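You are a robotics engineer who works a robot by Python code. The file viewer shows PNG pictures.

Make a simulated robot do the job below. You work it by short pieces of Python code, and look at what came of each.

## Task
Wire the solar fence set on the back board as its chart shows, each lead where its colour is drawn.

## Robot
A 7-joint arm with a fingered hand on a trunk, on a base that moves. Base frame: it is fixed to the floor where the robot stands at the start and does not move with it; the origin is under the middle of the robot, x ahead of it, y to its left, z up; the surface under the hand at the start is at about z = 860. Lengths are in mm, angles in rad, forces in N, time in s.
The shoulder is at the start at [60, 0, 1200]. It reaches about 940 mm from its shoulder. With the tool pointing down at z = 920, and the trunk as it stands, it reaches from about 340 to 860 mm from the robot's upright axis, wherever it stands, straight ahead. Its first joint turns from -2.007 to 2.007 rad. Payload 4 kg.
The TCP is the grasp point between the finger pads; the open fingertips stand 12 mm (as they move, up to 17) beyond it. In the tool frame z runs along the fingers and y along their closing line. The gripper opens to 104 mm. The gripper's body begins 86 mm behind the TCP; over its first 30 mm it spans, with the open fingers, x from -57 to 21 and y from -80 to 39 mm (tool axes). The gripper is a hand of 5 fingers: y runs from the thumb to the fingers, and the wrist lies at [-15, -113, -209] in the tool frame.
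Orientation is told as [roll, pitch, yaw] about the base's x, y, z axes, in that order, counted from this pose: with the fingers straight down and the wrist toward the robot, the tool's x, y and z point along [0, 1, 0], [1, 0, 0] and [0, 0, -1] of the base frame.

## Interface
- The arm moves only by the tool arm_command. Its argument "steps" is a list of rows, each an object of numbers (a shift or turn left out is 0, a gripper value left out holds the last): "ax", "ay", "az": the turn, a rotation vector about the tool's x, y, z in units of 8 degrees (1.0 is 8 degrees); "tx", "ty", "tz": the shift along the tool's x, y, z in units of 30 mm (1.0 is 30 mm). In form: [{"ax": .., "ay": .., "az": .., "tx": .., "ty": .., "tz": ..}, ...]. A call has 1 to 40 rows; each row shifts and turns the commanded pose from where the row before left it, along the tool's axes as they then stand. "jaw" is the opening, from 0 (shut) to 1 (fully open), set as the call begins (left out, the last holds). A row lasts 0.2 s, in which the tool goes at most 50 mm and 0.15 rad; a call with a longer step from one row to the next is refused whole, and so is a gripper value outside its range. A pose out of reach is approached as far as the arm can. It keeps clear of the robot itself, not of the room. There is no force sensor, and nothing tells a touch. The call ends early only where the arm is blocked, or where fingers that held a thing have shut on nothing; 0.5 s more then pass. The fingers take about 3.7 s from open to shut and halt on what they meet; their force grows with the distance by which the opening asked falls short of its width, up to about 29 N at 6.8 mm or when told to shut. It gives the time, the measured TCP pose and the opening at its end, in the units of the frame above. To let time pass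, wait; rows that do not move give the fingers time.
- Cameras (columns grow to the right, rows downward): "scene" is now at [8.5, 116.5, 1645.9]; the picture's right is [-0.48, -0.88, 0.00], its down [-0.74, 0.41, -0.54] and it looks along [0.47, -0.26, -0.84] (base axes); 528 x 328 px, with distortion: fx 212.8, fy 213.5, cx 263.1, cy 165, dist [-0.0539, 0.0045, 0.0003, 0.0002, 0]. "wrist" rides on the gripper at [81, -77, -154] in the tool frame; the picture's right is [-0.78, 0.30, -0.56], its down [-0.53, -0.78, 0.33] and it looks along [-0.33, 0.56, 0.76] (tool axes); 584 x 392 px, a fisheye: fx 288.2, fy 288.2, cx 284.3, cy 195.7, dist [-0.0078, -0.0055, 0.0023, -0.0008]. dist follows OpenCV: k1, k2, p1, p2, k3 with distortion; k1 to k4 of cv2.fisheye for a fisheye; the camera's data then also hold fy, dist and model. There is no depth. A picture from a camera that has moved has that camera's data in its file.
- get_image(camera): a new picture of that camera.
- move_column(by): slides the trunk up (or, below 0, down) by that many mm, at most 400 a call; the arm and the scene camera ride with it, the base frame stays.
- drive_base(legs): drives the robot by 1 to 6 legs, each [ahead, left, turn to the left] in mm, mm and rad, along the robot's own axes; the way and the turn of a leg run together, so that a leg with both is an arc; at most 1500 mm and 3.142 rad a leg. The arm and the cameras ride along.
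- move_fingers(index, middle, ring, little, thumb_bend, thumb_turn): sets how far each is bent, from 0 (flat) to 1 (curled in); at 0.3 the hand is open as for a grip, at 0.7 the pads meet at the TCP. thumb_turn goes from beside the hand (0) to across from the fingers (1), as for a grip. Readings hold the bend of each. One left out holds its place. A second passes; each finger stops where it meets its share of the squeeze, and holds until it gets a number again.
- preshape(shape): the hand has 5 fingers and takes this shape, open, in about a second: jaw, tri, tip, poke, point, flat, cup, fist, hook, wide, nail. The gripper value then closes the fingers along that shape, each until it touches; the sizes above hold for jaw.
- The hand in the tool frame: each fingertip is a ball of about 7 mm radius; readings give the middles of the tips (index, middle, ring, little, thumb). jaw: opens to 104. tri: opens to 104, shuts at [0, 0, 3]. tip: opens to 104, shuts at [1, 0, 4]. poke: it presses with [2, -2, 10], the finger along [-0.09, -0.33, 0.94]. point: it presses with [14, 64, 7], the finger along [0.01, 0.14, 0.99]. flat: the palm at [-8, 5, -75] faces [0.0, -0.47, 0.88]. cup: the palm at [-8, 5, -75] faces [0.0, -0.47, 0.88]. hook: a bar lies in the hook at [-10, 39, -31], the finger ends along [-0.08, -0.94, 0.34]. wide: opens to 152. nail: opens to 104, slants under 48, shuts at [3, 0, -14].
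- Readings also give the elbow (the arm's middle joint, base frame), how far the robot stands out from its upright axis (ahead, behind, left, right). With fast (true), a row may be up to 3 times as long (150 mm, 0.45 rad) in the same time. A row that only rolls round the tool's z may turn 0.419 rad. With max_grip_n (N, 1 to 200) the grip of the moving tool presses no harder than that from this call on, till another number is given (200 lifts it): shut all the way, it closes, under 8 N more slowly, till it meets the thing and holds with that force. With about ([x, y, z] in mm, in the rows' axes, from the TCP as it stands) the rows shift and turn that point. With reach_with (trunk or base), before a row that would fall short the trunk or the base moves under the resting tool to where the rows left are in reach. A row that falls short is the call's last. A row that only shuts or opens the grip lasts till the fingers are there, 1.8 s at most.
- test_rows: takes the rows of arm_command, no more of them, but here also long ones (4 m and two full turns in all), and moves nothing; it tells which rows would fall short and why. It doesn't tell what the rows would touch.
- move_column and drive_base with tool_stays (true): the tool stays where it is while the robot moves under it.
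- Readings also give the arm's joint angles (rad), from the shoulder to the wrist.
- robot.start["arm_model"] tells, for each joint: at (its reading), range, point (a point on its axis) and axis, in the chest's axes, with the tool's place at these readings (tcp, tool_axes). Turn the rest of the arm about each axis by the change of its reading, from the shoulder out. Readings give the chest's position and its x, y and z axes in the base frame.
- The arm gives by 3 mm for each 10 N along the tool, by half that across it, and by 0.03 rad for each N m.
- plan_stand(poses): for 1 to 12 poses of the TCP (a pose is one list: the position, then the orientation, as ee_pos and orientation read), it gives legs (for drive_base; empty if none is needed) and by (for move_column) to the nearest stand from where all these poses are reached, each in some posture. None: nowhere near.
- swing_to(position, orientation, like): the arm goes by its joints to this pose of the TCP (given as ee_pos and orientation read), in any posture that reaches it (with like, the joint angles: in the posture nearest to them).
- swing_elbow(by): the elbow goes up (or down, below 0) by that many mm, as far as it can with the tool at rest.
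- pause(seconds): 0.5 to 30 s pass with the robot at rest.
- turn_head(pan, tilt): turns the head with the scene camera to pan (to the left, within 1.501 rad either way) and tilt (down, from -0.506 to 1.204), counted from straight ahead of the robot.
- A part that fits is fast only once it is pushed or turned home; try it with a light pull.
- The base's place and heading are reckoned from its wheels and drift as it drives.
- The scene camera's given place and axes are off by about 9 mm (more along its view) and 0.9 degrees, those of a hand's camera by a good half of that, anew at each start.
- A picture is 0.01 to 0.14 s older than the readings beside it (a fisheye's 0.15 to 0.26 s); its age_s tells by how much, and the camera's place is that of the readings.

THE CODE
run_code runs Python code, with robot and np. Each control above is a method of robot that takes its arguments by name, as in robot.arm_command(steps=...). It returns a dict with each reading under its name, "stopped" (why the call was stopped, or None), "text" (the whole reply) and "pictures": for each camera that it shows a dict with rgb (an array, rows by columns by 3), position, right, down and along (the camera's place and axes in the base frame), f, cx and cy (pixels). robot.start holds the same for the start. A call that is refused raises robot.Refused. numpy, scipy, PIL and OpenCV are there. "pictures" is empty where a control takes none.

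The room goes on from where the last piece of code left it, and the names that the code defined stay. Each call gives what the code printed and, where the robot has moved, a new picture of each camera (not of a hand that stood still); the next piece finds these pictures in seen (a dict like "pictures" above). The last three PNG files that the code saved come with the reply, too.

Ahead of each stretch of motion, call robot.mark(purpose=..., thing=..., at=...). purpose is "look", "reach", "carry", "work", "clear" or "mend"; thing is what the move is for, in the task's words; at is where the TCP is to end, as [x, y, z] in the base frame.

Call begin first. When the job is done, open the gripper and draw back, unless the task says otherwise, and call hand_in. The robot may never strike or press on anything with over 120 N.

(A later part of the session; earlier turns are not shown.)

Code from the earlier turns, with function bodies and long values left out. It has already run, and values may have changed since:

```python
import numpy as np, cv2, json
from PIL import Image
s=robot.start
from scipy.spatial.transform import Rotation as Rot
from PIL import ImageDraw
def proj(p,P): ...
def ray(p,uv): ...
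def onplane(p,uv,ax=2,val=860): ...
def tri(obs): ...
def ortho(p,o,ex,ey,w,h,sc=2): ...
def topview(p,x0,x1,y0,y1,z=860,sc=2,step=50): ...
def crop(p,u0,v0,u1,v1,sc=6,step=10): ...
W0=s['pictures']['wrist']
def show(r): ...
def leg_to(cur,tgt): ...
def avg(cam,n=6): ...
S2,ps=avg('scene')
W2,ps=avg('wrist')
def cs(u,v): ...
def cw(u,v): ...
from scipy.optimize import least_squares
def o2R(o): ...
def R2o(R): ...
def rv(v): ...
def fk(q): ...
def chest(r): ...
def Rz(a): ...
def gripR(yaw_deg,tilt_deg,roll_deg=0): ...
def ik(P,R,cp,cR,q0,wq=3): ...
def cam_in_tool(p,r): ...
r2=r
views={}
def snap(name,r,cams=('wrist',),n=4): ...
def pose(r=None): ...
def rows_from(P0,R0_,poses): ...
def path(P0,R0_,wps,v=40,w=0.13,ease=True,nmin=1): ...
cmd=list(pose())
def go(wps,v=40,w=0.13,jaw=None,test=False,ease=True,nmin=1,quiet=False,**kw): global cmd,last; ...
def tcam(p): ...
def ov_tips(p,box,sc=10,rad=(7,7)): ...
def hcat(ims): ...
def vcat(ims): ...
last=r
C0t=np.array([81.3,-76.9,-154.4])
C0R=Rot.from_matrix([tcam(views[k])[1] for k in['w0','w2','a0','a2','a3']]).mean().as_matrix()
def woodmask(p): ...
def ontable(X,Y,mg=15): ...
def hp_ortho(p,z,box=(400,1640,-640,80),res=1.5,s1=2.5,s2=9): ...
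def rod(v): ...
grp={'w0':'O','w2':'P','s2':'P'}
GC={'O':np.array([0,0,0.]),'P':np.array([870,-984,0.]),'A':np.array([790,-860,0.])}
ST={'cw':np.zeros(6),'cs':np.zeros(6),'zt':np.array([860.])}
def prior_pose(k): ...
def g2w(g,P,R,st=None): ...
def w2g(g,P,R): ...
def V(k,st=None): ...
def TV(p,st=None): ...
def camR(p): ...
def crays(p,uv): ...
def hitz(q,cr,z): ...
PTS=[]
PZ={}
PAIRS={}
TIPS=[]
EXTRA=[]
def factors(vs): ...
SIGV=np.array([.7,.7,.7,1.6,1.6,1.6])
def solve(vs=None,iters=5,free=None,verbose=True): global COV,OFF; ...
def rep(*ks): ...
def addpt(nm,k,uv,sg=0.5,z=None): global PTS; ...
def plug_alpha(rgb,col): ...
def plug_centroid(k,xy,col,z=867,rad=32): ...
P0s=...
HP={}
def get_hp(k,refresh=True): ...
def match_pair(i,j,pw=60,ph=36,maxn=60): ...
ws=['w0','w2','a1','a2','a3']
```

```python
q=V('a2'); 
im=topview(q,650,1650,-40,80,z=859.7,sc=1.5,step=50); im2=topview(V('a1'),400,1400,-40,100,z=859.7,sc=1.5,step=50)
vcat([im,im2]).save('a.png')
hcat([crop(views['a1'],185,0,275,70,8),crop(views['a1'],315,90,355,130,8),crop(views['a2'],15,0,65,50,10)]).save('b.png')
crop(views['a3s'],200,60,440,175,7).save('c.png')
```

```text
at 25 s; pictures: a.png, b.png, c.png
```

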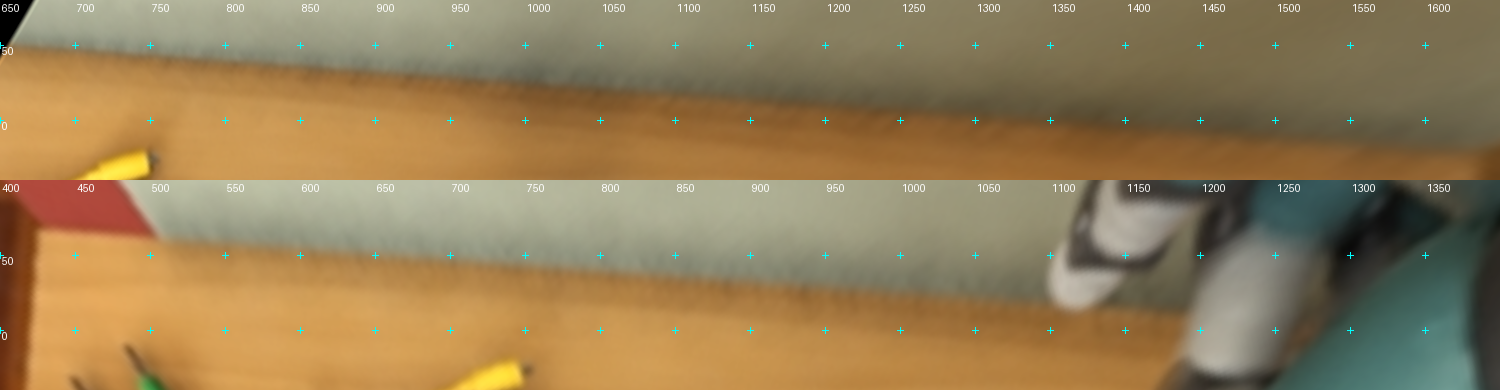

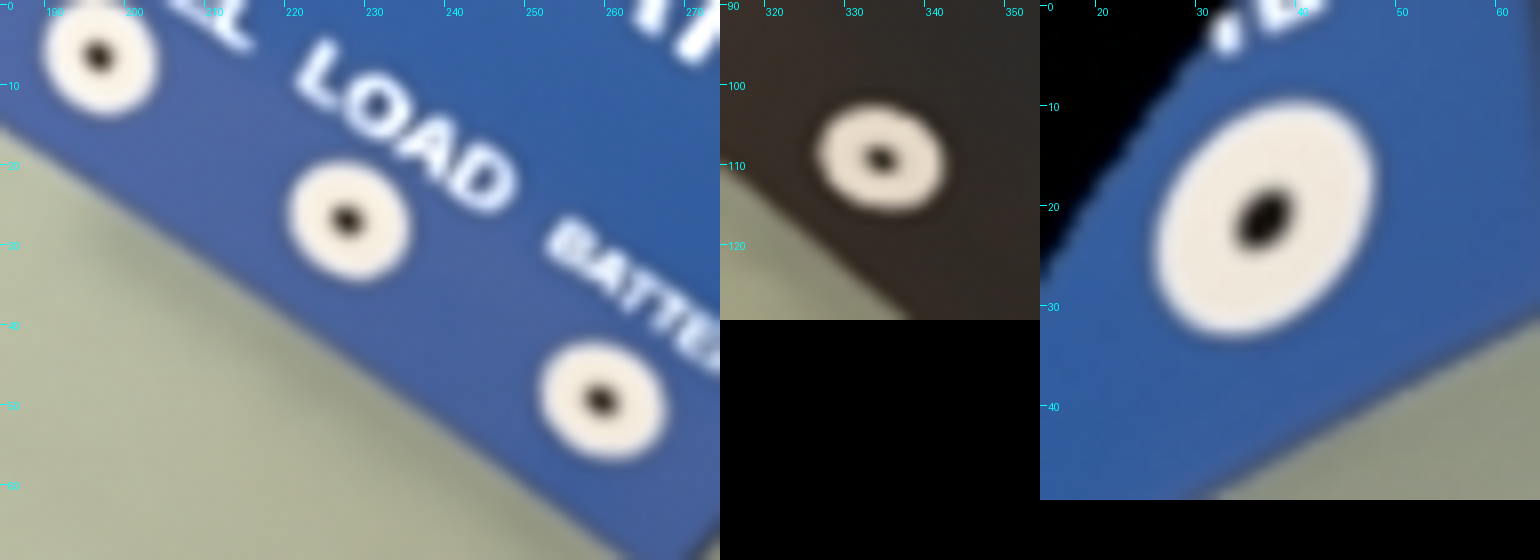

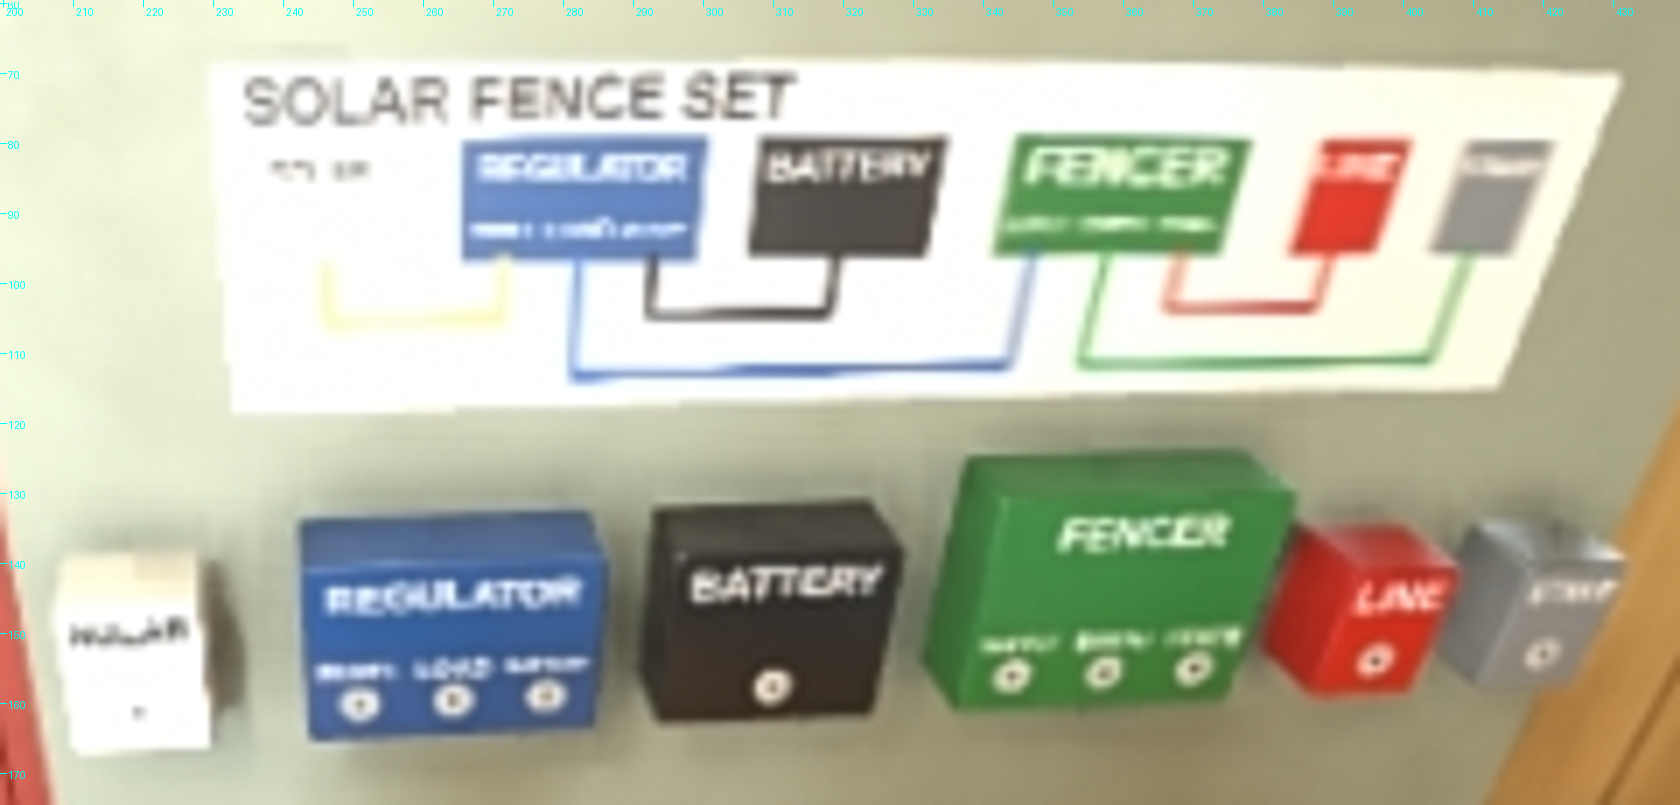

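```python
BA=np.radians(-4.15); EX=np.array([np.cos(BA),np.sin(BA),0]); EY=np.array([-np.sin(BA),np.cos(BA),0]); EZ=np.array([0,0,1.]); BM=np.array([EX,EY,EZ])
YAW=90+np.degrees(BA); YB=EY@[700,46.5,0]; print('board',YB)
def hitplane(q,uv,n,c):
    v=crays(q,uv)@camR(q).T; return q['position']+v*((c-q['position']@n)/(v@n))[:,None]
def sub_rays(q,box,ss=4):
    u0,v0,u1,v1=box; U,Vv=np.meshgrid(u0-.5+(np.arange((u1-u0)*ss)+.5)/ss,v0-.5+(np.arange((v1-v0)*ss)+.5)/ss)
    return (crays(q,np.stack([U,Vv],-1))@camR(q).T).reshape(U.shape+(3,))
def down(A,sg,ss=4):
    A=cv2.GaussianBlur(A,(0,0),sg*ss,borderType=cv2.BORDER_REPLICATE); return cv2.resize(A,None,fx=1/ss,fy=1/ss,interpolation=cv2.INTER_AREA)
def ring_fit(q,C,Rr=11.,rh=3.,mask=None,fixR=False,out=14.5,ch=None):
    t=np.linspace(0,2*np.pi,24); uv=proj(q,C+(out+1)*(np.cos(t)[:,None]*EX+np.sin(t)[:,None]*EZ)); h,w=q['rgb'].shape[:2]
    box=(max(0,int(uv[:,0].min()-3)),max(0,int(uv[:,1].min()-3)),min(w,int(uv[:,0].max()+4)),min(h,int(uv[:,1].max()+4)))
    v=sub_rays(q,box); Pp=q['position']+v*(((C-q['position'])@EY)/(v@EY))[...,None]-C; a,b=Pp@EX,Pp@EZ
    I=q['rgb'][box[1]:box[3],box[0]:box[2]].astype(float); I=I.min(2) if ch is None else I[...,ch]
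    ga=np.gradient(a);gb=np.gradient(b)
    def parts(x):
        rr=np.hypot(a-x[0],b-x[1])+1e-9; g=np.hypot(*[((a-x[0])*ga[i]+(b-x[1])*gb[i])/rr for i in(0,1)])+1e-9
        R_=Rr if fixR else x[2]
        return down(np.clip((R_-rr)/g+.5,0,1),.55),down(np.clip((rh-rr)/g+.5,0,1),.55),rr
    x=np.array([0,0,Rr])
    for it in range(2):
        m=cv2.resize(parts(x)[2],None,fx=.25,fy=.25,interpolation=cv2.INTER_AREA)<out
        if mask is not None: m&=mask[box[1]:box[3],box[0]:box[2]]
        def f(x):
            A,B,_=parts(x); D=np.stack([np.ones(m.sum()),A[m],B[m]],1); c=np.linalg.lstsq(D,I[m],rcond=None)[0]; return D@c-I[m]
        so=least_squares(f,x,diff_step=None,x_scale=1,loss='soft_l1',f_scale=15,jac=lambda x:np.array([(f(x+e*.02)-f(x-e*.02))/.04 for e in np.eye(3)]).T,max_nfev=25); x=so.x
    Cn=C+x[0]*EX+x[1]*EZ
    return proj(q,Cn),x[2]/np.linalg.norm(Cn-q['position']),Cn,so.fun.std()
SOCK=['solar','panel','load','rbat','bat','supply','earth','fence','line','stake']
RINGS={}
def add_ring(nm,k,uv=None,sg=.2,**kw):
    q=V(k)
    if uv is not None: C=hitplane(q,uv,EY,ST['p'+nm]@EY if 'p'+nm in ST else YB-65)[0]
    else: C=ST['p'+nm]
    u,ang,Cn,e=ring_fit(q,C,**kw); ST.setdefault('p'+nm,Cn); addpt(nm,k,u,sg); RINGS[(nm,k)]=ang
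    print(nm,k,u.round(2),'R',round(ang*np.linalg.norm(Cn-q['position']),2),'rms',round(e,1),'B',BM@Cn)
for nm,k,uv in [('panel','a1',(197,6.5)),('load','a1',(228,27)),('rbat','a1',(259.7,49.5)),('bat','a1',(334.6,109.3)),('rbat','a2',(37,21.3)),('bat','w2',(303.5,39.5)),
   ('supply','w2',cw(188,475)),('earth','w2',cw(295,579)),('fence','w2',cw(389,677)),('line','w2',cw(548,853)),('stake','w2',cw(662,993))]: add_ring(nm,k,uv)
def cs3(u,v): return np.array([200+u/7-.5,60+v/7-.5])
for nm,uv in zip(SOCK[1:],[(360,704),(453,700),(546,696),(773,686),(1012,676),(1103,672),(1194,668),(1375,660),(1542,654)]): add_ring(nm,'a3s',cs3(*uv),out=16)
for nm,uv in [('panel',(340,693)),('load',(427,689)),('rbat',(511,685)),('bat',(720,674)),('supply',(944,663)),('earth',(1031,660)),('stake',(1444,641))]: add_ring(nm,'s2',cs(*uv),out=16)
ST['psolar']=hitplane(V('a3s'),cs3(139,713),EY,YB-65)[0]; addpt('solar','a3s',cs3(139,713),.4); addpt('solar','s2',cs(137,704),.4)
for nm,(col,x,y) in P0s.items():
    for k in ['s2','a1s']:
        if col=='black':
            c=plug_centroid(k,(x+10,y),col); print(nm,k,c)
            if c: addpt(nm,k,c[1],.6)
for nm in('k1','k2'):
    c=plug_centroid('a3s',ST['p'+nm][:2]+[10,5],'black'); print(c)
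    if c: addpt(nm,'a3s',c[1],.6)
solve(); rep('cw','cs','zt','gP','va1','va2','va3','pk1')
for nm in SOCK: print(nm,BM@ST['p'+nm],np.sqrt(np.diag(COV))[OFF['p'+nm]:OFF['p'+nm]+3])
for (nm,k),a in RINGS.items():
    if views[k]['model']=='fisheye': print(nm,k,round(a*np.linalg.norm(ST['p'+nm]-V(k)['position']),2))
```

```text
board 97.0355712581286
panel a1 [196.98   6.6 ] R 12.49 rms 6.4 B [ 716.941   32.036 1157.425]
load a1 [228.07  27.1 ] R 12.5 rms 6.9 B [ 777.199   32.036 1157.413]
rbat a1 [259.78  49.61] R 12.43 rms 7.2 B [ 837.36    32.036 1157.384]
bat a1 [334.67 109.38] R 12.36 rms 7.1 B [ 987.852   32.036 1157.35 ]
rbat a2 [37.   21.43] R 12.54 rms 6.4 B [ 838.102   32.036 1157.7  ]
bat w2 [302.95  39.12] R 12.36 rms 5.9 B [ 987.491   32.036 1157.799]
supply w2 [367.16  94.62] R 12.1 rms 4.5 B [1152.782   32.036 1157.531]
earth w2 [388.52 115.41] R 12.3 rms 5.4 B [1218.132   32.036 1157.474]
fence w2 [407.33 134.86] R 12.33 rms 5.1 B [1283.331   32.036 1157.379]
line w2 [439.13 170.3 ] R 12.1 rms 3.4 B [1418.644   32.036 1157.399]
stake w2 [462.04 198.3 ] R 12.56 rms 3.0 B [1549.138   32.036 1157.375]
panel a3s [250.96 160.13] R 11.99 rms 6.9 B [ 728.791   32.036 1164.593]
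load a3s [264.31 159.52] R 12.28 rms 5.0 B [ 788.408   32.036 1164.082]
rbat a3s [277.54 158.93] R 12.22 rms 9.6 B [ 848.139   32.036 1163.474]
bat a3s [309.84 157.58] R 12.06 rms 10.0 B [ 997.389   32.036 1161.624]
supply a3s [344.18 156.07] R 12.13 rms 6.3 B [1162.469   32.036 1160.089]
earth a3s [357.28 155.54] R 12.66 rms 6.9 B [1227.636   32.036 1159.201]
fence a3s [370.11 155.  ] R 12.62 rms 7.7 B [1292.788   32.036 1158.542]
line a3s [396.04 153.87] R 11.82 rms 5.3 B [1428.781   32.036 1157.341]
stake a3s [419.86 152.86] R 12.41 rms 5.8 B [1559.885   32.036 1156.059]
panel s2 [228.22 148.49] R 11.73 rms 7.0 B [ 730.77    32.036 1166.497]
load s2 [240.53 147.94] R 12.88 rms 11.0 B [ 790.232   32.036 1165.589]
rbat s2 [252.74 147.35] R 12.23 rms 12.6 B [ 849.844   32.036 1164.981]
bat s2 [282.54 145.81] R 12.61 rms 8.2 B [ 998.04    32.036 1164.106]
supply s2 [314.56 144.28] R 12.96 rms 7.0 B [1162.814   32.036 1162.67 ]
earth s2 [326.9  143.77] R 12.59 rms 4.9 B [1228.189   32.036 1161.761]
stake s2 [385.94 141.1 ] R 12.65 rms 2.8 B [1559.172   32.036 1158.979]
k1 s2 (array([ 800.929, -379.95 ,  867.   ]), array([255.38 , 247.953]), np.float64(276.1875))
k1 a1s (array([ 799.418, -382.126,  867.   ]), array([282.156, 271.411]), np.float64(300.3125))
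k2 s2 (array([ 813.048, -418.475,  867.   ]), array([259.669, 255.359]), np.float64(290.6875))
k2 a1s (array([ 812.035, -420.206,  867.   ]), array([287.752, 280.238]), np.float64(305.5625))
(array([ 797.437, -383.04 ,  867.   ]), array([282.05 , 271.617]), np.float64(177.6875))
(array([ 810.16 , -421.166,  867.   ]), array([287.685, 280.484]), np.float64(335.4375))
chi2/m 0.24 849
cw [-0.74 -4.58 -5.1  -9.18 -1.05  1.78] +- [0.58 0.48 0.98 1.25 1.34 2.28]
cs [-4.11  1.37 -5.48 -5.37 -6.11 -8.25] +- [3.44 5.64 2.74 5.68 3.85 2.39]
zt [859.75] +- [1.67]
gP [-0.68  2.2  -0.8 ] +- [1.38 1.06 1.7 ]
va1 [-0.13 -0.1  -0.21 -0.42  1.3  -0.06] +- [0.5  0.58 0.43 1.08 0.99 0.94]
va2 [-0.14 -0.06  0.13 -1.57 -0.24 -0.56] +- [0.44 0.46 0.37 1.   0.91 0.91]
va3 [ 0.28  0.13  0.25 -0.18 -0.93  0.64] +- [0.51 0.56 0.6  1.26 1.06 0.94]
pk1 [ 792.11 -389.77  866.39] +- [0.83 0.76 1.74]
solar [ 577.436   32.999 1157.436] [ 3.424 24.308 14.99 ]
panel [ 718.157   28.99  1159.455] [1.224 3.056 2.25 ]
load [ 777.971   28.759 1159.55 ] [1.039 3.729 2.673]
rbat [ 837.706   29.666 1158.775] [0.982 1.633 1.398]
bat [ 987.278   30.025 1158.647] [1.228 2.015 1.608]
supply [1151.309   28.482 1159.297] [3.584 6.35  3.659]
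earth [1216.245   28.558 1159.125] [4.714 6.843 3.954]
fence [1280.915   28.499 1159.065] [7.613 9.29  5.284]
line [1415.737   28.946 1158.849] [8.963 8.156 4.731]
stake [1544.457   28.184 1159.214] [6.558 4.982 2.954]
panel a1 12.39
load a1 12.39
rbat a1 12.35
bat a1 12.3
rbat a2 12.44
bat w2 12.31
supply w2 12.01
earth w2 12.22
fence w2 12.24
line w2 12.02
stake w2 12.47
at 25 s; pictures: none, as the robot has not moved
```

```python
DIM={'dc':dict(rb=6.5,Lb=28.,rp=2.75,Lp=9.5),'jack':dict(rb=6.5,Lb=28.,rp=3.1,Lp=30.)}
def dirv(yaw,pitch=0): y,p=np.radians([yaw,pitch]); return np.array([np.cos(p)*np.cos(y),np.cos(p)*np.sin(y),np.sin(p)])
def unit(v): v=np.asarray(v,float); return v/np.linalg.norm(v)
def contour(q,C,d,dm,n=14):
    # silhouette samples: (3D point, 3D outward hint, label)
    w=q['position']-C; wa=w@d; wr=w-wa*d; D=np.linalg.norm(wr); e1=wr/D; e2=np.cross(d,e1); out=[]
    h=dm['Lb']/2
    def side(r,s0,s1,m,lab):
        ca=r/D; sa=np.sqrt(1-ca*ca)
        for sg in(1,-1):
            nn=ca*e1+sg*sa*e2
            for t in np.linspace(s0,s1,m): out.append((C+t*d+r*nn,d,nn,lab))
    def arc(r,s_,sg,ths,lab):
        far=-1 if (wa-s_)*sg>0 else 1
        for th in ths:
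            nn=far*np.cos(th)*e1+np.sin(th)*e2; tt=-far*np.sin(th)*e1+np.cos(th)*e2; out.append((C+s_*d+r*nn,tt,sg*d,lab))
    side(dm['rb'],-h+1.5,h-1.5,n,'side')
    hide=dm['rb']*abs(wa-h)/D
    if dm['Lp']-1.2>hide+1.2: side(dm['rp'],h+hide+1.2,h+dm['Lp']-(1.2 if dm['Lp']<15 else 9),4 if dm['Lp']<15 else 10,'pin')
    arc(dm['rb'],h,1,[-1.05,-.9,-.75,.75,.9,1.05],'front'); arc(dm['rb'],-h,-1,[-1.1,-.95,.95,1.1],'back')
    arc(dm['rp'] if dm['Lp']<15 else .8,h+dm['Lp'],1,[-.5,0,.5],'tip')
    P=np.array([o[0] for o in out]);T=np.array([o[1] for o in out]);N=np.array([o[2] for o in out])
    uv=proj(q,P); t=proj(q,P+.1*T)-uv; nn=np.stack([t[:,1],-t[:,0]],1); nn/=np.linalg.norm(nn,axis=1)[:,None]+1e-12
    nn*=np.sign(((proj(q,P+.1*N)-uv)*nn).sum(1))[:,None]
    return uv,nn,np.array([o[3] for o in out]),(P-C)@d
def samp(img,uv):
    return cv2.remap(img.astype(np.float32),uv[...,0].astype(np.float32),uv[...,1].astype(np.float32),cv2.INTER_CUBIC)
def edges(q,uv,nn,rng=2.5):
    t=np.arange(-rng-.5,rng+.51,.125); pr=samp(q['rgb'],uv[:,None]+t[None,:,None]*nn[:,None])
    g=np.linalg.norm(pr[:,8:]-pr[:,:-8],axis=2); tt=t[4:-4]; i=g.argmax(1); gm=g.max(1)
    w=np.clip(g-.6*gm[:,None],0,None)*(np.abs(tt[None]-tt[i][:,None])<1.3); off=(w*tt).sum(1)/(w.sum(1)+1e-9)
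    return off,gm*((i>0)&(i<len(tt)-1))
def plug_fit(qs,fun,x0,sig,masks=None,iters=4,rng=2.5,labs=None,gmin=6,verbose=False):
    x=np.array(x0,float); x0=x.copy(); sig=np.array(sig,float)
    for it in range(iters):
        obs=[]
        for a,q in enumerate(qs):
            uv,nn,lab,sa=contour(q,*fun(x)); off,gm=edges(q,uv,nn,rng if it<iters-2 else 1.5); w=np.clip(gm/20,0,1)*(gm>gmin)
            if labs is not None: w=w*np.isin(lab,labs)
            if masks and masks[a] is not None: w=w*masks[a](uv,lab,sa)
            obs.append((uv+off[:,None]*nn,nn,w))
        def f(x): return np.concatenate([((contour(q,*fun(x))[0]-o[0])*o[1]).sum(1)*o[2]/.4 for q,o in zip(qs,obs)]+[(x-x0)/sig])
        so=least_squares(f,x,loss='soft_l1',x_scale=1.); x=so.x
    sd=np.sqrt(np.diag(np.linalg.inv(so.jac.T@so.jac)))
    return x,sd,np.sqrt((so.fun**2).sum()/max(1,sum((o[2]>0).sum() for o in obs)))*.4
def draw_plug(q,C,d,dm,box=None,sc=10,half=40,tips=False,marks=()):
    if box is None:
        c=proj(q,C+d*dm['Lp']/2).round().astype(int); h,w=q['rgb'].shape[:2]; u0=int(np.clip(c[0]-half,0,w-2*half)); v0=int(np.clip(c[1]-half,0,h-2*half)); box=(u0,v0,u0+2*half,v0+2*half)
    im=ov_tips(q,box,sc,(7,7.7)) if tips else crop(q,*box,sc=sc); dr=ImageDraw.Draw(im); uv,nn,lab,_=contour(q,C,d,dm)
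    for a,n_ in zip((uv-box[:2]+.5)*sc,nn): dr.line([a[0]-n_[1]*3,a[1]+n_[0]*3,a[0]+n_[1]*3,a[1]-n_[0]*3],fill=(0,255,0) )
    for M in marks:
        a=(proj(q,M)-box[:2]+.5)*sc; dr.line([a[0]-5,a[1],a[0]+5,a[1]],fill=(255,0,255)); dr.line([a[0],a[1]-5,a[0],a[1]+5],fill=(255,0,255))
    return im
ZT=ST['zt'][0]; ims=[]
for nm,ks,yaw,ty in [('b1',['a1','a2','a3'],-15,'dc'),('b2',['a1','a2','a3'],-15,'dc'),('k1',['w2','a1','a2'],21,'dc'),('k2',['w2','a1','a2'],19,'dc'),('r2',['w2','a1','a2'],-53,'jack')]:
    qs=[V(k) for k in ks]; D=DIM[ty]
    fun=lambda x:(x[:3],dirv(x[3],x[4]),dict(rb=x[5],Lb=x[6],rp=x[7],Lp=x[8]))
    x,sd,e=plug_fit(qs,fun,list(ST['p'+nm])+[yaw,0,D['rb'],D['Lb'],D['rp'],D['Lp']],[3,3,3,5,3,1,3,1,3]); print(nm,x.round(2),sd.round(2),round(e,2))
    ims.append(hcat([draw_plug(q,*fun(x),sc=8,half=28) for q in qs]))
vcat(ims[1:3]+ims[4:]).save('a.png')
```

```text
Traceback (most recent call last):
  File "code21", line 59, in <module>
    x,sd,e=plug_fit(qs,fun,list(ST['p'+nm])+[yaw,0,D['rb'],D['Lb'],D['rp'],D['Lp']],[3,3,3,5,3,1,3,1,3]); print(nm,x.round(2),sd.round(2),round(e,2))
           ~~~~~~~~^^^^^^^^^^^^^^^^^^^^^^^^^^^^^^^^^^^^^^^^^^^^^^^^^^^^^^^^^^^^^^^^^^^^^^^^^^^^^^^^^^^^^
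  File "code21", line 44, in plug_fit
    so=least_squares(f,x,loss='soft_l1',x_scale=1.); x=so.x
  File "code21", line 43, in f
    def f(x): return np.concatenate([((contour(q,*fun(x))[0]-o[0])*o[1]).sum(1)*o[2]/.4 for q,o in zip(qs,obs)]+[(x-x0)/sig])
                                       ~~~~~~~~~~~~~~~~~~~~~^~~~~
ValueError: operands could not be broadcast together with shapes (41,2) (49,2)
at 25 s; pictures: none, as the robot has not moved
```

```python
def contour(q,C,d,dm,n=14):
    w=q['position']-C; wa=w@d; wr=w-wa*d; D=np.linalg.norm(wr); e1=wr/D; e2=np.cross(d,e1); out=[]
    h=dm['Lb']/2; jack=dm['Lp']>18
    def side(r,s0,s1,m,lab):
        ca=r/D; sa=np.sqrt(1-ca*ca)
        for sg in(1,-1):
            nn=ca*e1+sg*sa*e2
            for t in np.linspace(s0,s1,m): out.append((C+t*d+r*nn,d,nn,lab))
    def arc(r,s_,sg,ths,lab):
        far=-1 if (wa-s_)*sg>0 else 1
        for th in ths:
            nn=far*np.cos(th)*e1+np.sin(th)*e2; tt=-far*np.sin(th)*e1+np.cos(th)*e2; out.append((C+s_*d+r*nn,tt,sg*d,lab))
    side(dm['rb'],-h+1.5,h-1.5,n,'side')
    hide=dm['rb']*abs(wa-h)/D; e=dm['Lp']-(9 if jack else 1.2)
    side(dm['rp'],h+hide+1.2,h+e,10 if jack else 5,'pin' if e>hide+1.2 else 'none')
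    arc(dm['rb'],h,1,[-1.05,-.9,-.75,.75,.9,1.05],'front'); arc(dm['rb'],-h,-1,[-1.1,-.95,.95,1.1],'back')
    arc(.8 if jack else dm['rp'],h+dm['Lp'],1,[-.5,0,.5],'tip')
    P=np.array([o[0] for o in out]);T=np.array([o[1] for o in out]);N=np.array([o[2] for o in out])
    uv=proj(q,P); t=proj(q,P+.1*T)-uv; nn=np.stack([t[:,1],-t[:,0]],1); nn/=np.linalg.norm(nn,axis=1)[:,None]+1e-12
    nn*=np.sign(((proj(q,P+.1*N)-uv)*nn).sum(1))[:,None]
    return uv,nn,np.array([o[3] for o in out]),(P-C)@d
ALL=['side','pin','front','back','tip']
ims=[]
for nm,ks,yaw,ty in [('b1',['a1','a2','a3'],-15,'dc'),('b2',['a1','a2','a3'],-15,'dc'),('k1',['w2','a1','a2'],21,'dc'),('k2',['w2','a1','a2'],19,'dc'),('r2',['w2','a1','a2'],-53,'jack')]:
    qs=[V(k) for k in ks]; D=DIM[ty]
    fun=lambda x:(x[:3],dirv(x[3],x[4]),dict(rb=x[5],Lb=x[6],rp=x[7],Lp=x[8]))
    x,sd,e=plug_fit(qs,fun,list(ST['p'+nm])+[yaw,0,D['rb'],D['Lb'],D['rp'],D['Lp']],[3,3,3,5,3,1,3,1,3],labs=ALL); print(nm,x.round(2),sd.round(2),round(e,2))
    ims.append(hcat([draw_plug(q,*fun(x),sc=8,half=28) for q in qs]))
vcat(ims[1:3]+ims[4:]).save('a.png')
```

```text
b1 [ 825.47 -296.9   866.71  -14.23   -0.48    6.72   28.72    1.72    8.89] [0.21 0.11 0.79 0.47 2.03 0.09 0.31 0.15 0.29] 0.44
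b2 [ 814.99 -335.49  867.27  -14.9     2.98    6.97   29.17    0.03    4.96] [0.2  0.08 0.8  0.39 2.91 0.08 0.32 0.18 0.43] 0.43
k1 [ 792.75 -389.56  866.06   19.93    2.08    6.57   29.29    1.72    9.57] [0.15 0.09 0.37 0.44 1.61 0.07 0.31 0.25 0.34] 0.31
k2 [ 805.67 -427.7   865.98   18.48    1.42    6.62   29.1     1.14    9.32] [0.15 0.09 0.36 0.45 1.62 0.07 0.31 0.26 0.39] 0.32
r2 [ 698.86 -205.61  863.65  -49.14    0.55    6.81   29.64    0.01   25.68] [0.32 0.49 1.32 0.35 2.29 0.11 0.47 0.11 0.64] 0.29
at 25 s; pictures: a.png
```

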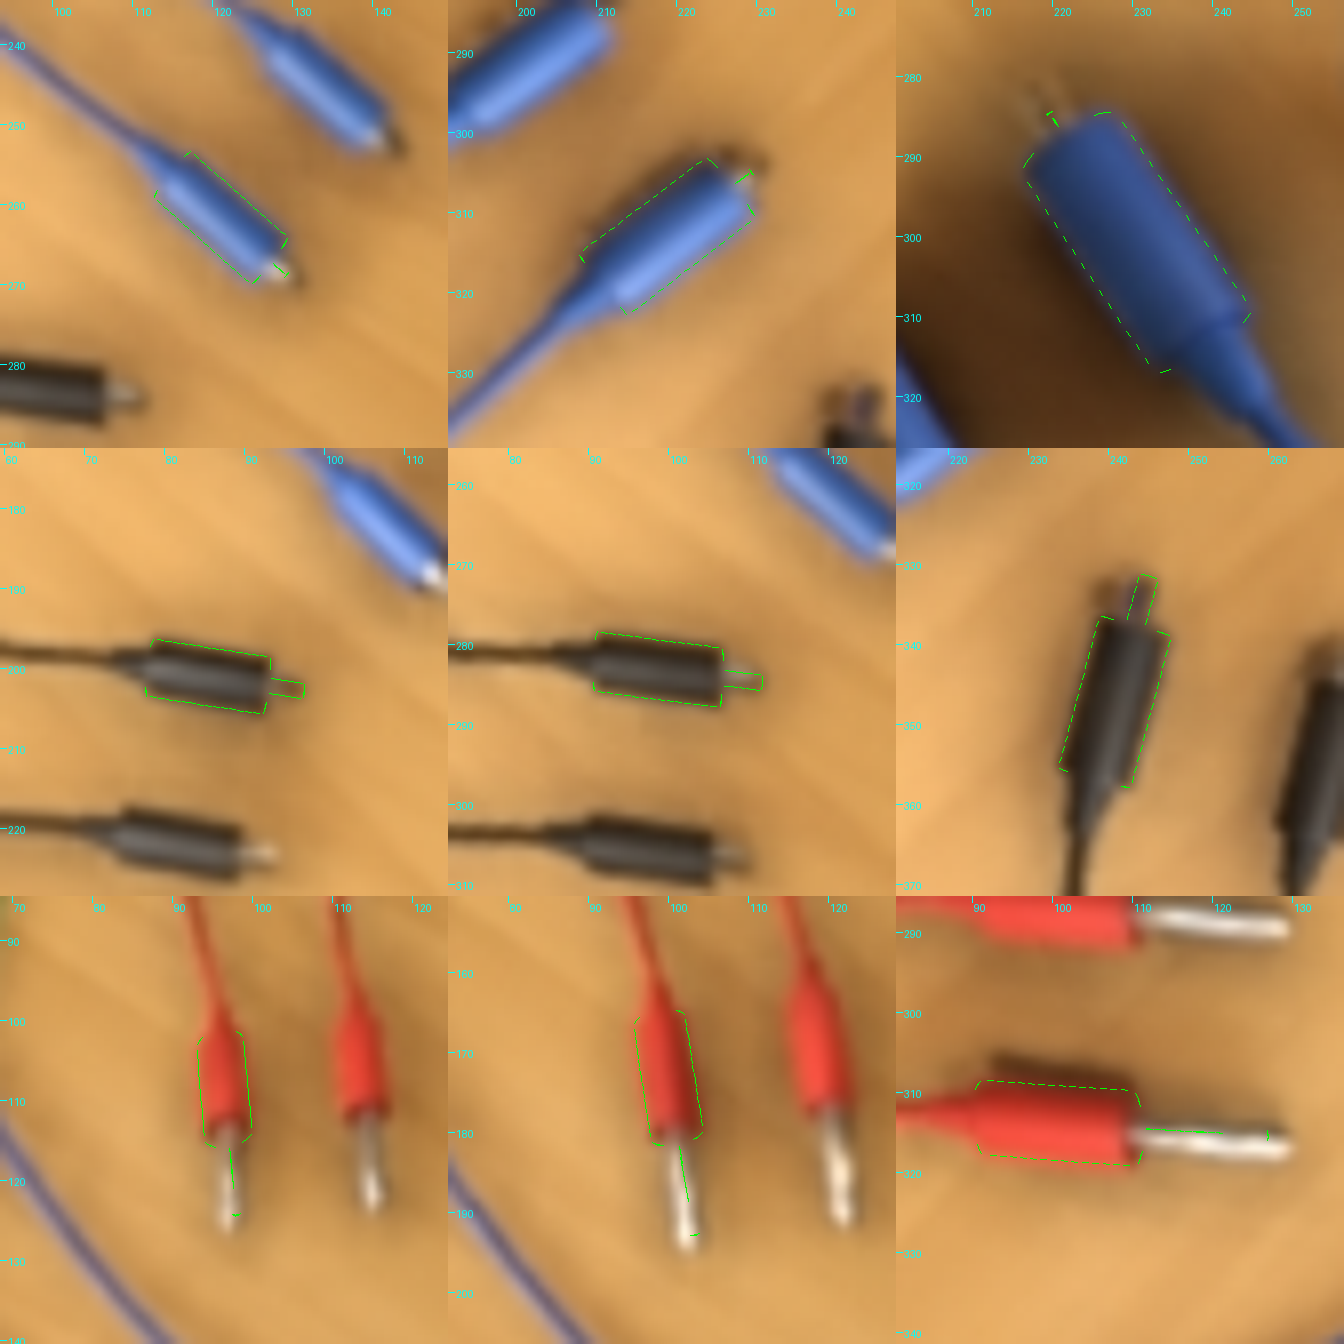

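```python
DIM={'dc':dict(rb=6.6,Lb=29.,rp=2.75,Lp=9.5),'jack':dict(rb=6.6,Lb=29.,rp=3.1,Lp=30.)}
PIN=np.array([0,-.3,3.4]); TILT=35
def corr(k):
    # offset between the estimated tool pose (fit frame) and the commanded one
    q=V(k); P,R=w2g(grp[k],q['P'],q['R']); return P-cmd[0],R@cmd[1].T
def to_cmd(P,R,g,off=None):
    P,R=w2g(g,np.array(P,float),R)
    if off is not None: P=P-off[0]; R=off[1].T@R
    return P,R
def pinch_pose(C,yaw,up=0,tilt=None,roll=0):
    R=gripR(yaw,TILT if tilt is None else tilt,roll); return np.array(C,float)+[0,0,up]-R@PIN,R
G='A'
def shot(name,cams=('wrist',)):
    snap(name,last,cams,n=3)
    for c in cams: grp[name+('' if c=='wrist' else 's')]=G
    if name in views: views[name]['cmd']=(cmd[0].copy(),cmd[1].copy())
off=corr('a3'); print(off[0],Rot.from_matrix(off[1]).as_rotvec())
K1=np.array([792.7,-389.6,ZT+7])+dirv(20)*1
r=go([to_cmd(*pinch_pose(K1,20,18),G,off)],v=25,jaw=0.22); shot('a4')
get_hp('a4'); print([match_pair(i,'a4') for i in('a1','a2','a3')])
solve(); rep('cw','zt','va3','va4'); ZT=ST['zt'][0]
off=corr('a4'); print(off[0],Rot.from_matrix(off[1]).as_rotvec())
draw_plug(V('a4'),np.array([792.7,-389.6,ZT+6.6]),dirv(20),DIM['dc'],box=(235,175,335,295),sc=9,tips=True).save('a.png')
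```

```text
[-0.7   -0.778  1.306] [-0.001  0.004  0.004]
5 rows; stopped None t 26.7 pos [ 790.5 -391.4  887.7] err [-2.1 -2.   1.5] [-0.004  0.005  0.003] gap 21.8 tips [0.9, 18.0, 3.6] [0.5, -19.6, 2.5] q [-0.998, 1.419, -0.929, 1.47, 0.426, 1.293, 3.002] elbow [514.9, -595.2, 1251.8] trunk 210.0
[30, 21, 39]
chi2/m 0.25 1035
cw [-0.81 -4.76 -5.13 -8.35 -1.39  0.66] +- [0.54 0.44 0.94 1.01 1.23 2.05]
zt [857.91] +- [1.36]
va3 [ 0.11  0.1  -0.6   0.71 -0.59  1.04] +- [0.41 0.44 0.42 1.02 0.91 0.81]
va4 [ 0.25  0.04  0.92 -1.6  -0.29 -0.8 ] +- [0.42 0.44 0.52 1.03 0.88 0.81]
[-1.137 -1.355  2.871] [-0.004  0.005  0.003]
at 27 s; pictures: scene, wrist, a.png
```

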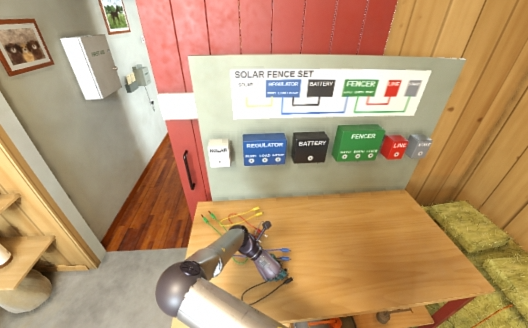

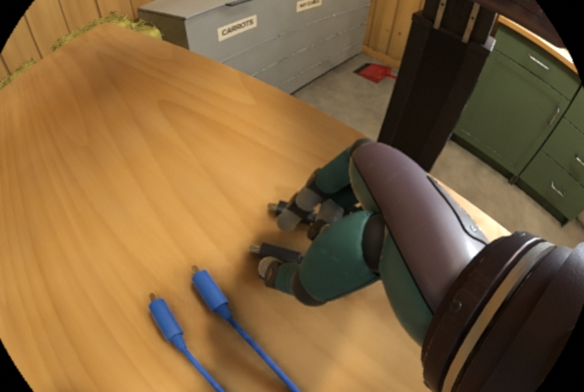

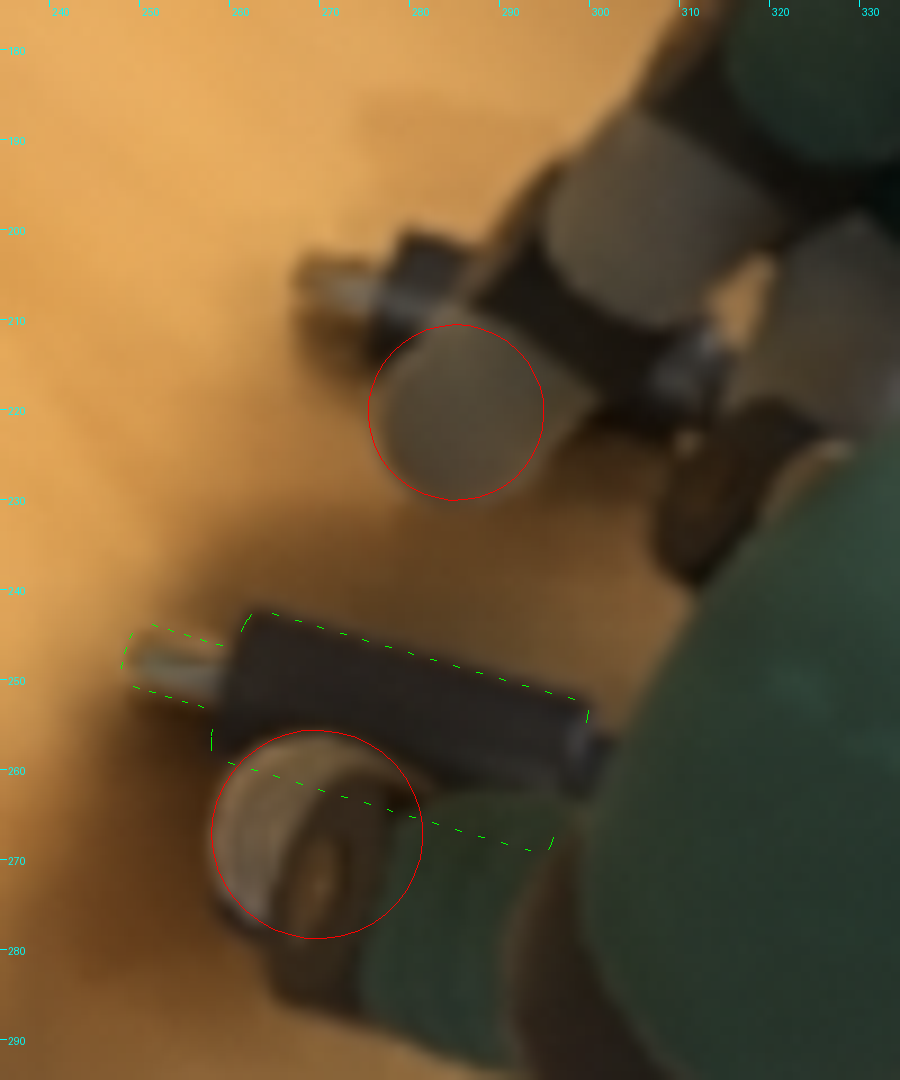

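```python
print(seen['wrist']['position'],views['a4']['position'])
def fit_lying(ks,C,yaw,ty,masks=None,rng=2.5,labs=('side','front','back'),sz=.3,sp=1.):
    D=DIM[ty]; fun=lambda x:(x[:3],dirv(x[3],x[4]),D)
    x,sd,e=plug_fit([V(k) for k in ks],fun,[C[0],C[1],ST['zt'][0]+6.6,yaw,0],[5,5,sz,10,sp],masks=masks or [fmask(V(k)) for k in ks],labs=list(labs),rng=rng); print('plug',x.round(2),sd.round(2),round(e,2)); return x
def seg_d(uv,a,b):
    a=np.array(a,float);b=np.array(b,float);t=np.clip((uv-a)@(b-a)/((b-a)@(b-a)),0,1); return np.linalg.norm(uv-a-t[:,None]*(b-a),axis=1)
def fmask(q):
    if q['model']!='fisheye': return None
    t=TV(q); ci=proj(t,q['r']['fingertips'][0]); ct=proj(t,q['r']['fingertips'][4])
    def m(uv,lab=None,sa=None):
        return (seg_d(uv,ci,ci+[25,-30])>11.5)&(seg_d(uv,ct,ct+[5,8])>13.5)&(seg_d(uv,ct+[6,9],[320,282])>16.5)&(seg_d(uv,[335,275],[350,240])>37)&(seg_d(uv,[315,235],[340,200])>10.5)
    return m
x=fit_lying(['a1','a2','a4'],K1,20,'dc')
K1=np.array([x[0],x[1],858.8+7.2])+dirv(x[3])*1; yawK=x[3]
PIN=np.array([.7,-.4,3.1])
r=go([to_cmd(*pinch_pose(K1,yawK,0),G,off)],v=8); shot('a5')
get_hp('a5'); print([match_pair(i,'a5') for i in('a2','a3','a4')])
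solve(); rep('cw','zt','va3','va4','va5'); ZT=ST['zt'][0]
off=corr('a5'); print(off[0],Rot.from_matrix(off[1]).as_rotvec())
x=fit_lying(['a1','a2','a4','a5'],K1,20,'dc'); q=V('a5'); print('plug in tool',q['R'].T@(x[:3]-q['P']),q['R'].T@dirv(x[3],x[4]),'pinch height',(q['P']+q['R']@PIN)[2]-ZT)
draw_plug(q,x[:3],dirv(x[3],x[4]),DIM['dc'],box=(235,175,335,295),sc=9,tips=True).save('a.png')
```

```text
[ 745.2 -325.2 1061.7] [ 745.2 -325.2 1061.7]
plug [ 792.82 -389.77  864.7    20.41    0.1 ] [0.12 0.09 0.24 0.49 0.87] 0.17
5 rows; stopped None t 28.4 pos [ 791.7 -391.8  872.2] err [-1.1 -2.5  6.9] [ 0.003 -0.001 -0.005] gap 23.8 tips [0.9, 18.2, 3.8] [1.0, -19.0, 2.7] q [-1.056, 1.541, -1.042, 1.452, 0.585, 1.326, 2.925] elbow [503.2, -606.9, 1209.9] trunk 210.0
[17, 44, 20]
chi2/m 0.25 1203
cw [-0.94 -4.64 -4.92 -8.13 -1.45  0.35] +- [0.52 0.42 0.92 0.88 1.17 1.92]
zt [858.34] +- [1.24]
va3 [ 0.35  0.28 -0.32  0.99 -0.62  0.99] +- [0.35 0.37 0.34 0.88 0.81 0.72]
va4 [ 0.47  0.25  1.27 -1.36 -0.41 -0.84] +- [0.36 0.38 0.41 0.9  0.79 0.72]
va5 [-0.59 -0.52 -0.51 -0.71  0.2   0.35] +- [0.37 0.37 0.44 0.91 0.78 0.73]
[-1.439 -1.91   6.03 ] [ 0.003 -0.002 -0.003]
plug [ 793.14 -389.52  864.9    20.2     0.5 ] [0.09 0.08 0.2  0.45 0.89] 0.27
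plug in tool [-1.922 -0.919  6.492] [ 0.819 -0.002  0.573] pinch height 10.843142206512425
at 28 s; pictures: scene, wrist, a.png
```

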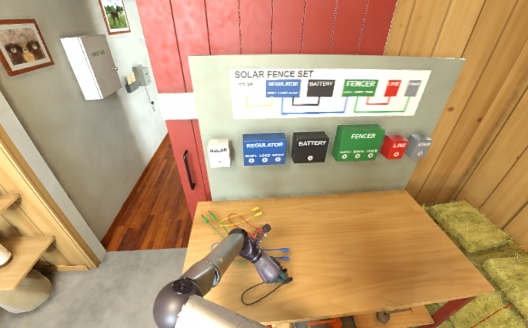

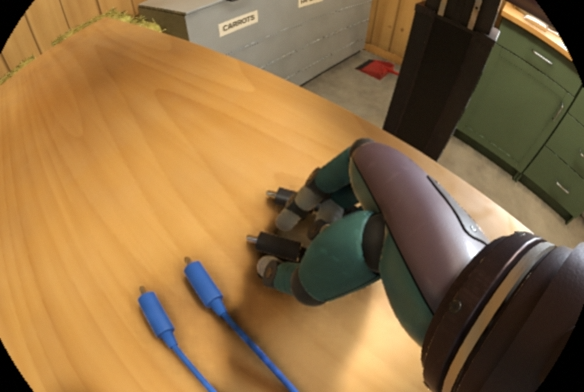

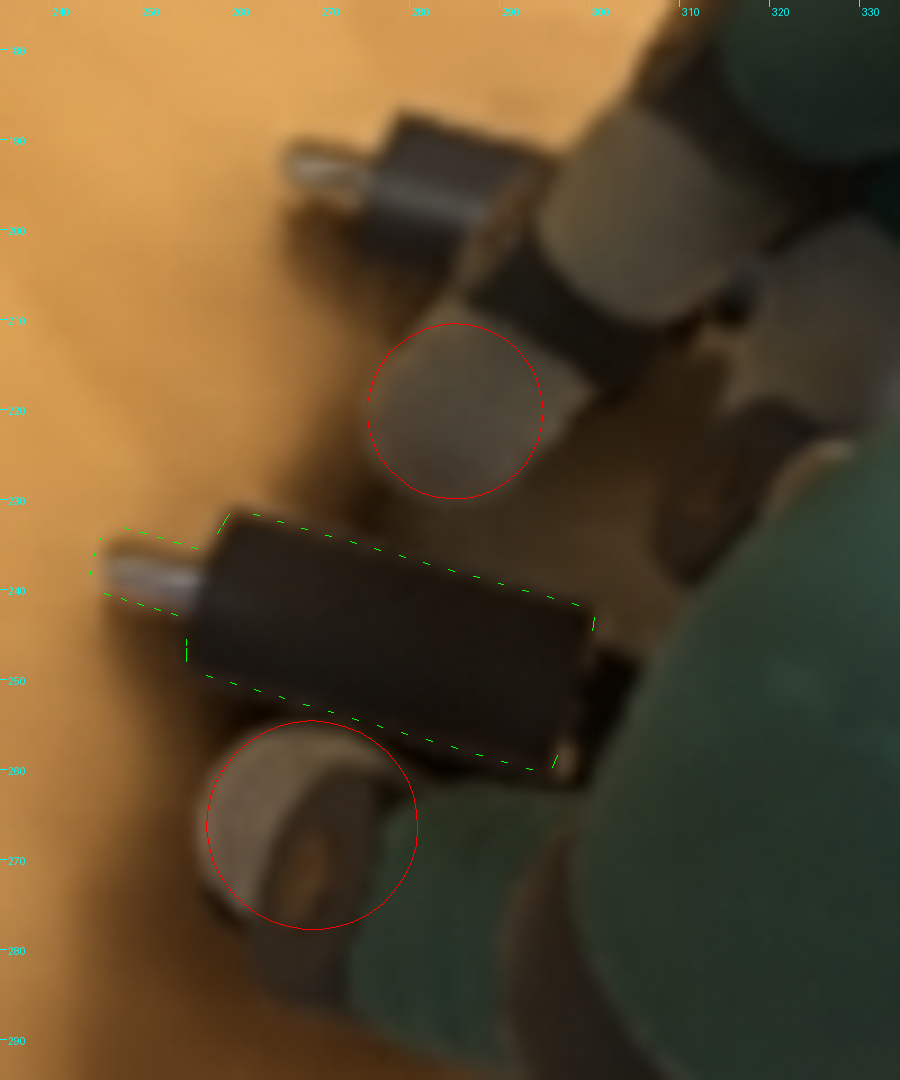

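```python
print(seen['wrist']['position'],views['a5']['position'])
for k in('a3','a4','a5'):
    rr=views[k]['r']; cp,cR=chest(rr); p,R,pts,_=fk(rr['joint angles']); print(k,rr['fingertips'],rr['bend'],cp,'fk',cp+cR@p,'ee',rr['ee_pos'],'cam',views[k]['position']-camR(views[k])@C0R.T@C0t, 'BA',V(k)['P'])
print(views['a5']['r']['text'])
def bright(p,g=0.55):
    q=dict(p); q['rgb']=(255*(p['rgb']/255.)**g).astype(np.uint8); return q
hcat([crop(bright(views[k]),235,175,345,305,7) for k in('a4','a5')]).save('a.png')
crop(bright(seen['scene'],.8),235,235,305,305,12).save('b.png')
```

```text
[ 744.1 -326.1 1044.7] [ 744.1 -326.1 1044.7]
a3 [[0.2, 22.3, 3.9], [-9.6, -4.1, -46.6], [-24.2, -7.1, -54.9], [-37.1, -8.3, -61.4], [-0.6, -23.8, 2.8]] [0.57, 0.93, 0.95, 0.96, 0.57, 1.0] [ 786.9 -860.3 1197.2] fk [ 789.815 -383.032  959.976] ee [788.2, -380.5, 960.1] cam [ 789.943 -381.105  961.968] BA [ 789.368 -380.624  960.741]
a4 [[0.9, 18.0, 3.6], [-9.6, -4.1, -46.6], [-24.2, -7.1, -54.9], [-35.6, -7.8, -61.9], [0.5, -19.6, 2.5]] [0.61, 0.93, 0.95, 0.96, 0.61, 1.0] [ 786.8 -860.2 1197.7] fk [ 792.113 -393.136  886.583] ee [790.5, -391.4, 887.7] cam [ 792.015 -390.029  888.587] BA [ 791.692 -390.571  889.446]
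a5 [[0.9, 18.2, 3.8], [-9.6, -4.1, -46.6], [-24.2, -7.1, -54.9], [-35.6, -7.8, -61.9], [1.0, -19.0, 2.7]] [0.61, 0.93, 0.95, 0.96, 0.61, 1.0] [ 786.6 -859.9 1198.7] fk [ 791.331 -391.247  872.839] ee [791.7, -391.8, 872.2] cam [ 792.472 -389.416  871.455] BA [ 791.395 -391.169  871.297]
t: 28.4
ee_pos: [791.7, -391.8, 872.2]
orientation: [0.619, 0.005, -1.222]
finger_gap: 23.8
shape: tip
bend: [0.61, 0.93, 0.95, 0.96, 0.61, 1.0]
fingertips: [[0.9, 18.2, 3.8], [-9.6, -4.1, -46.6], [-24.2, -7.1, -54.9], [-35.6, -7.8, -61.9], [1.0, -19.0, 2.7]]
joint angles: [-1.056, 1.541, -1.042, 1.452, 0.585, 1.326, 2.925]
elbow: [503.2, -606.9, 1209.9]
joints allow a turn about the tool's z of: [0.524, -2.618]
trunk travel left (down, up): [-780.0, 210.0]
robot x, y, heading: [790.2, -860.7, 1.499]
stands out: [572.0, 276.0, 380.0, 276.0]
chest position: [786.6, -859.9, 1198.7]
chest axes: [[0.0711, 0.9975, -0.0006], [-0.9975, 0.0711, -0.0019], [-0.0018, 0.0007, 1.0]]
head pan, tilt: [-0.101, 0.599]
at 28 s; pictures: a.png, b.png
```

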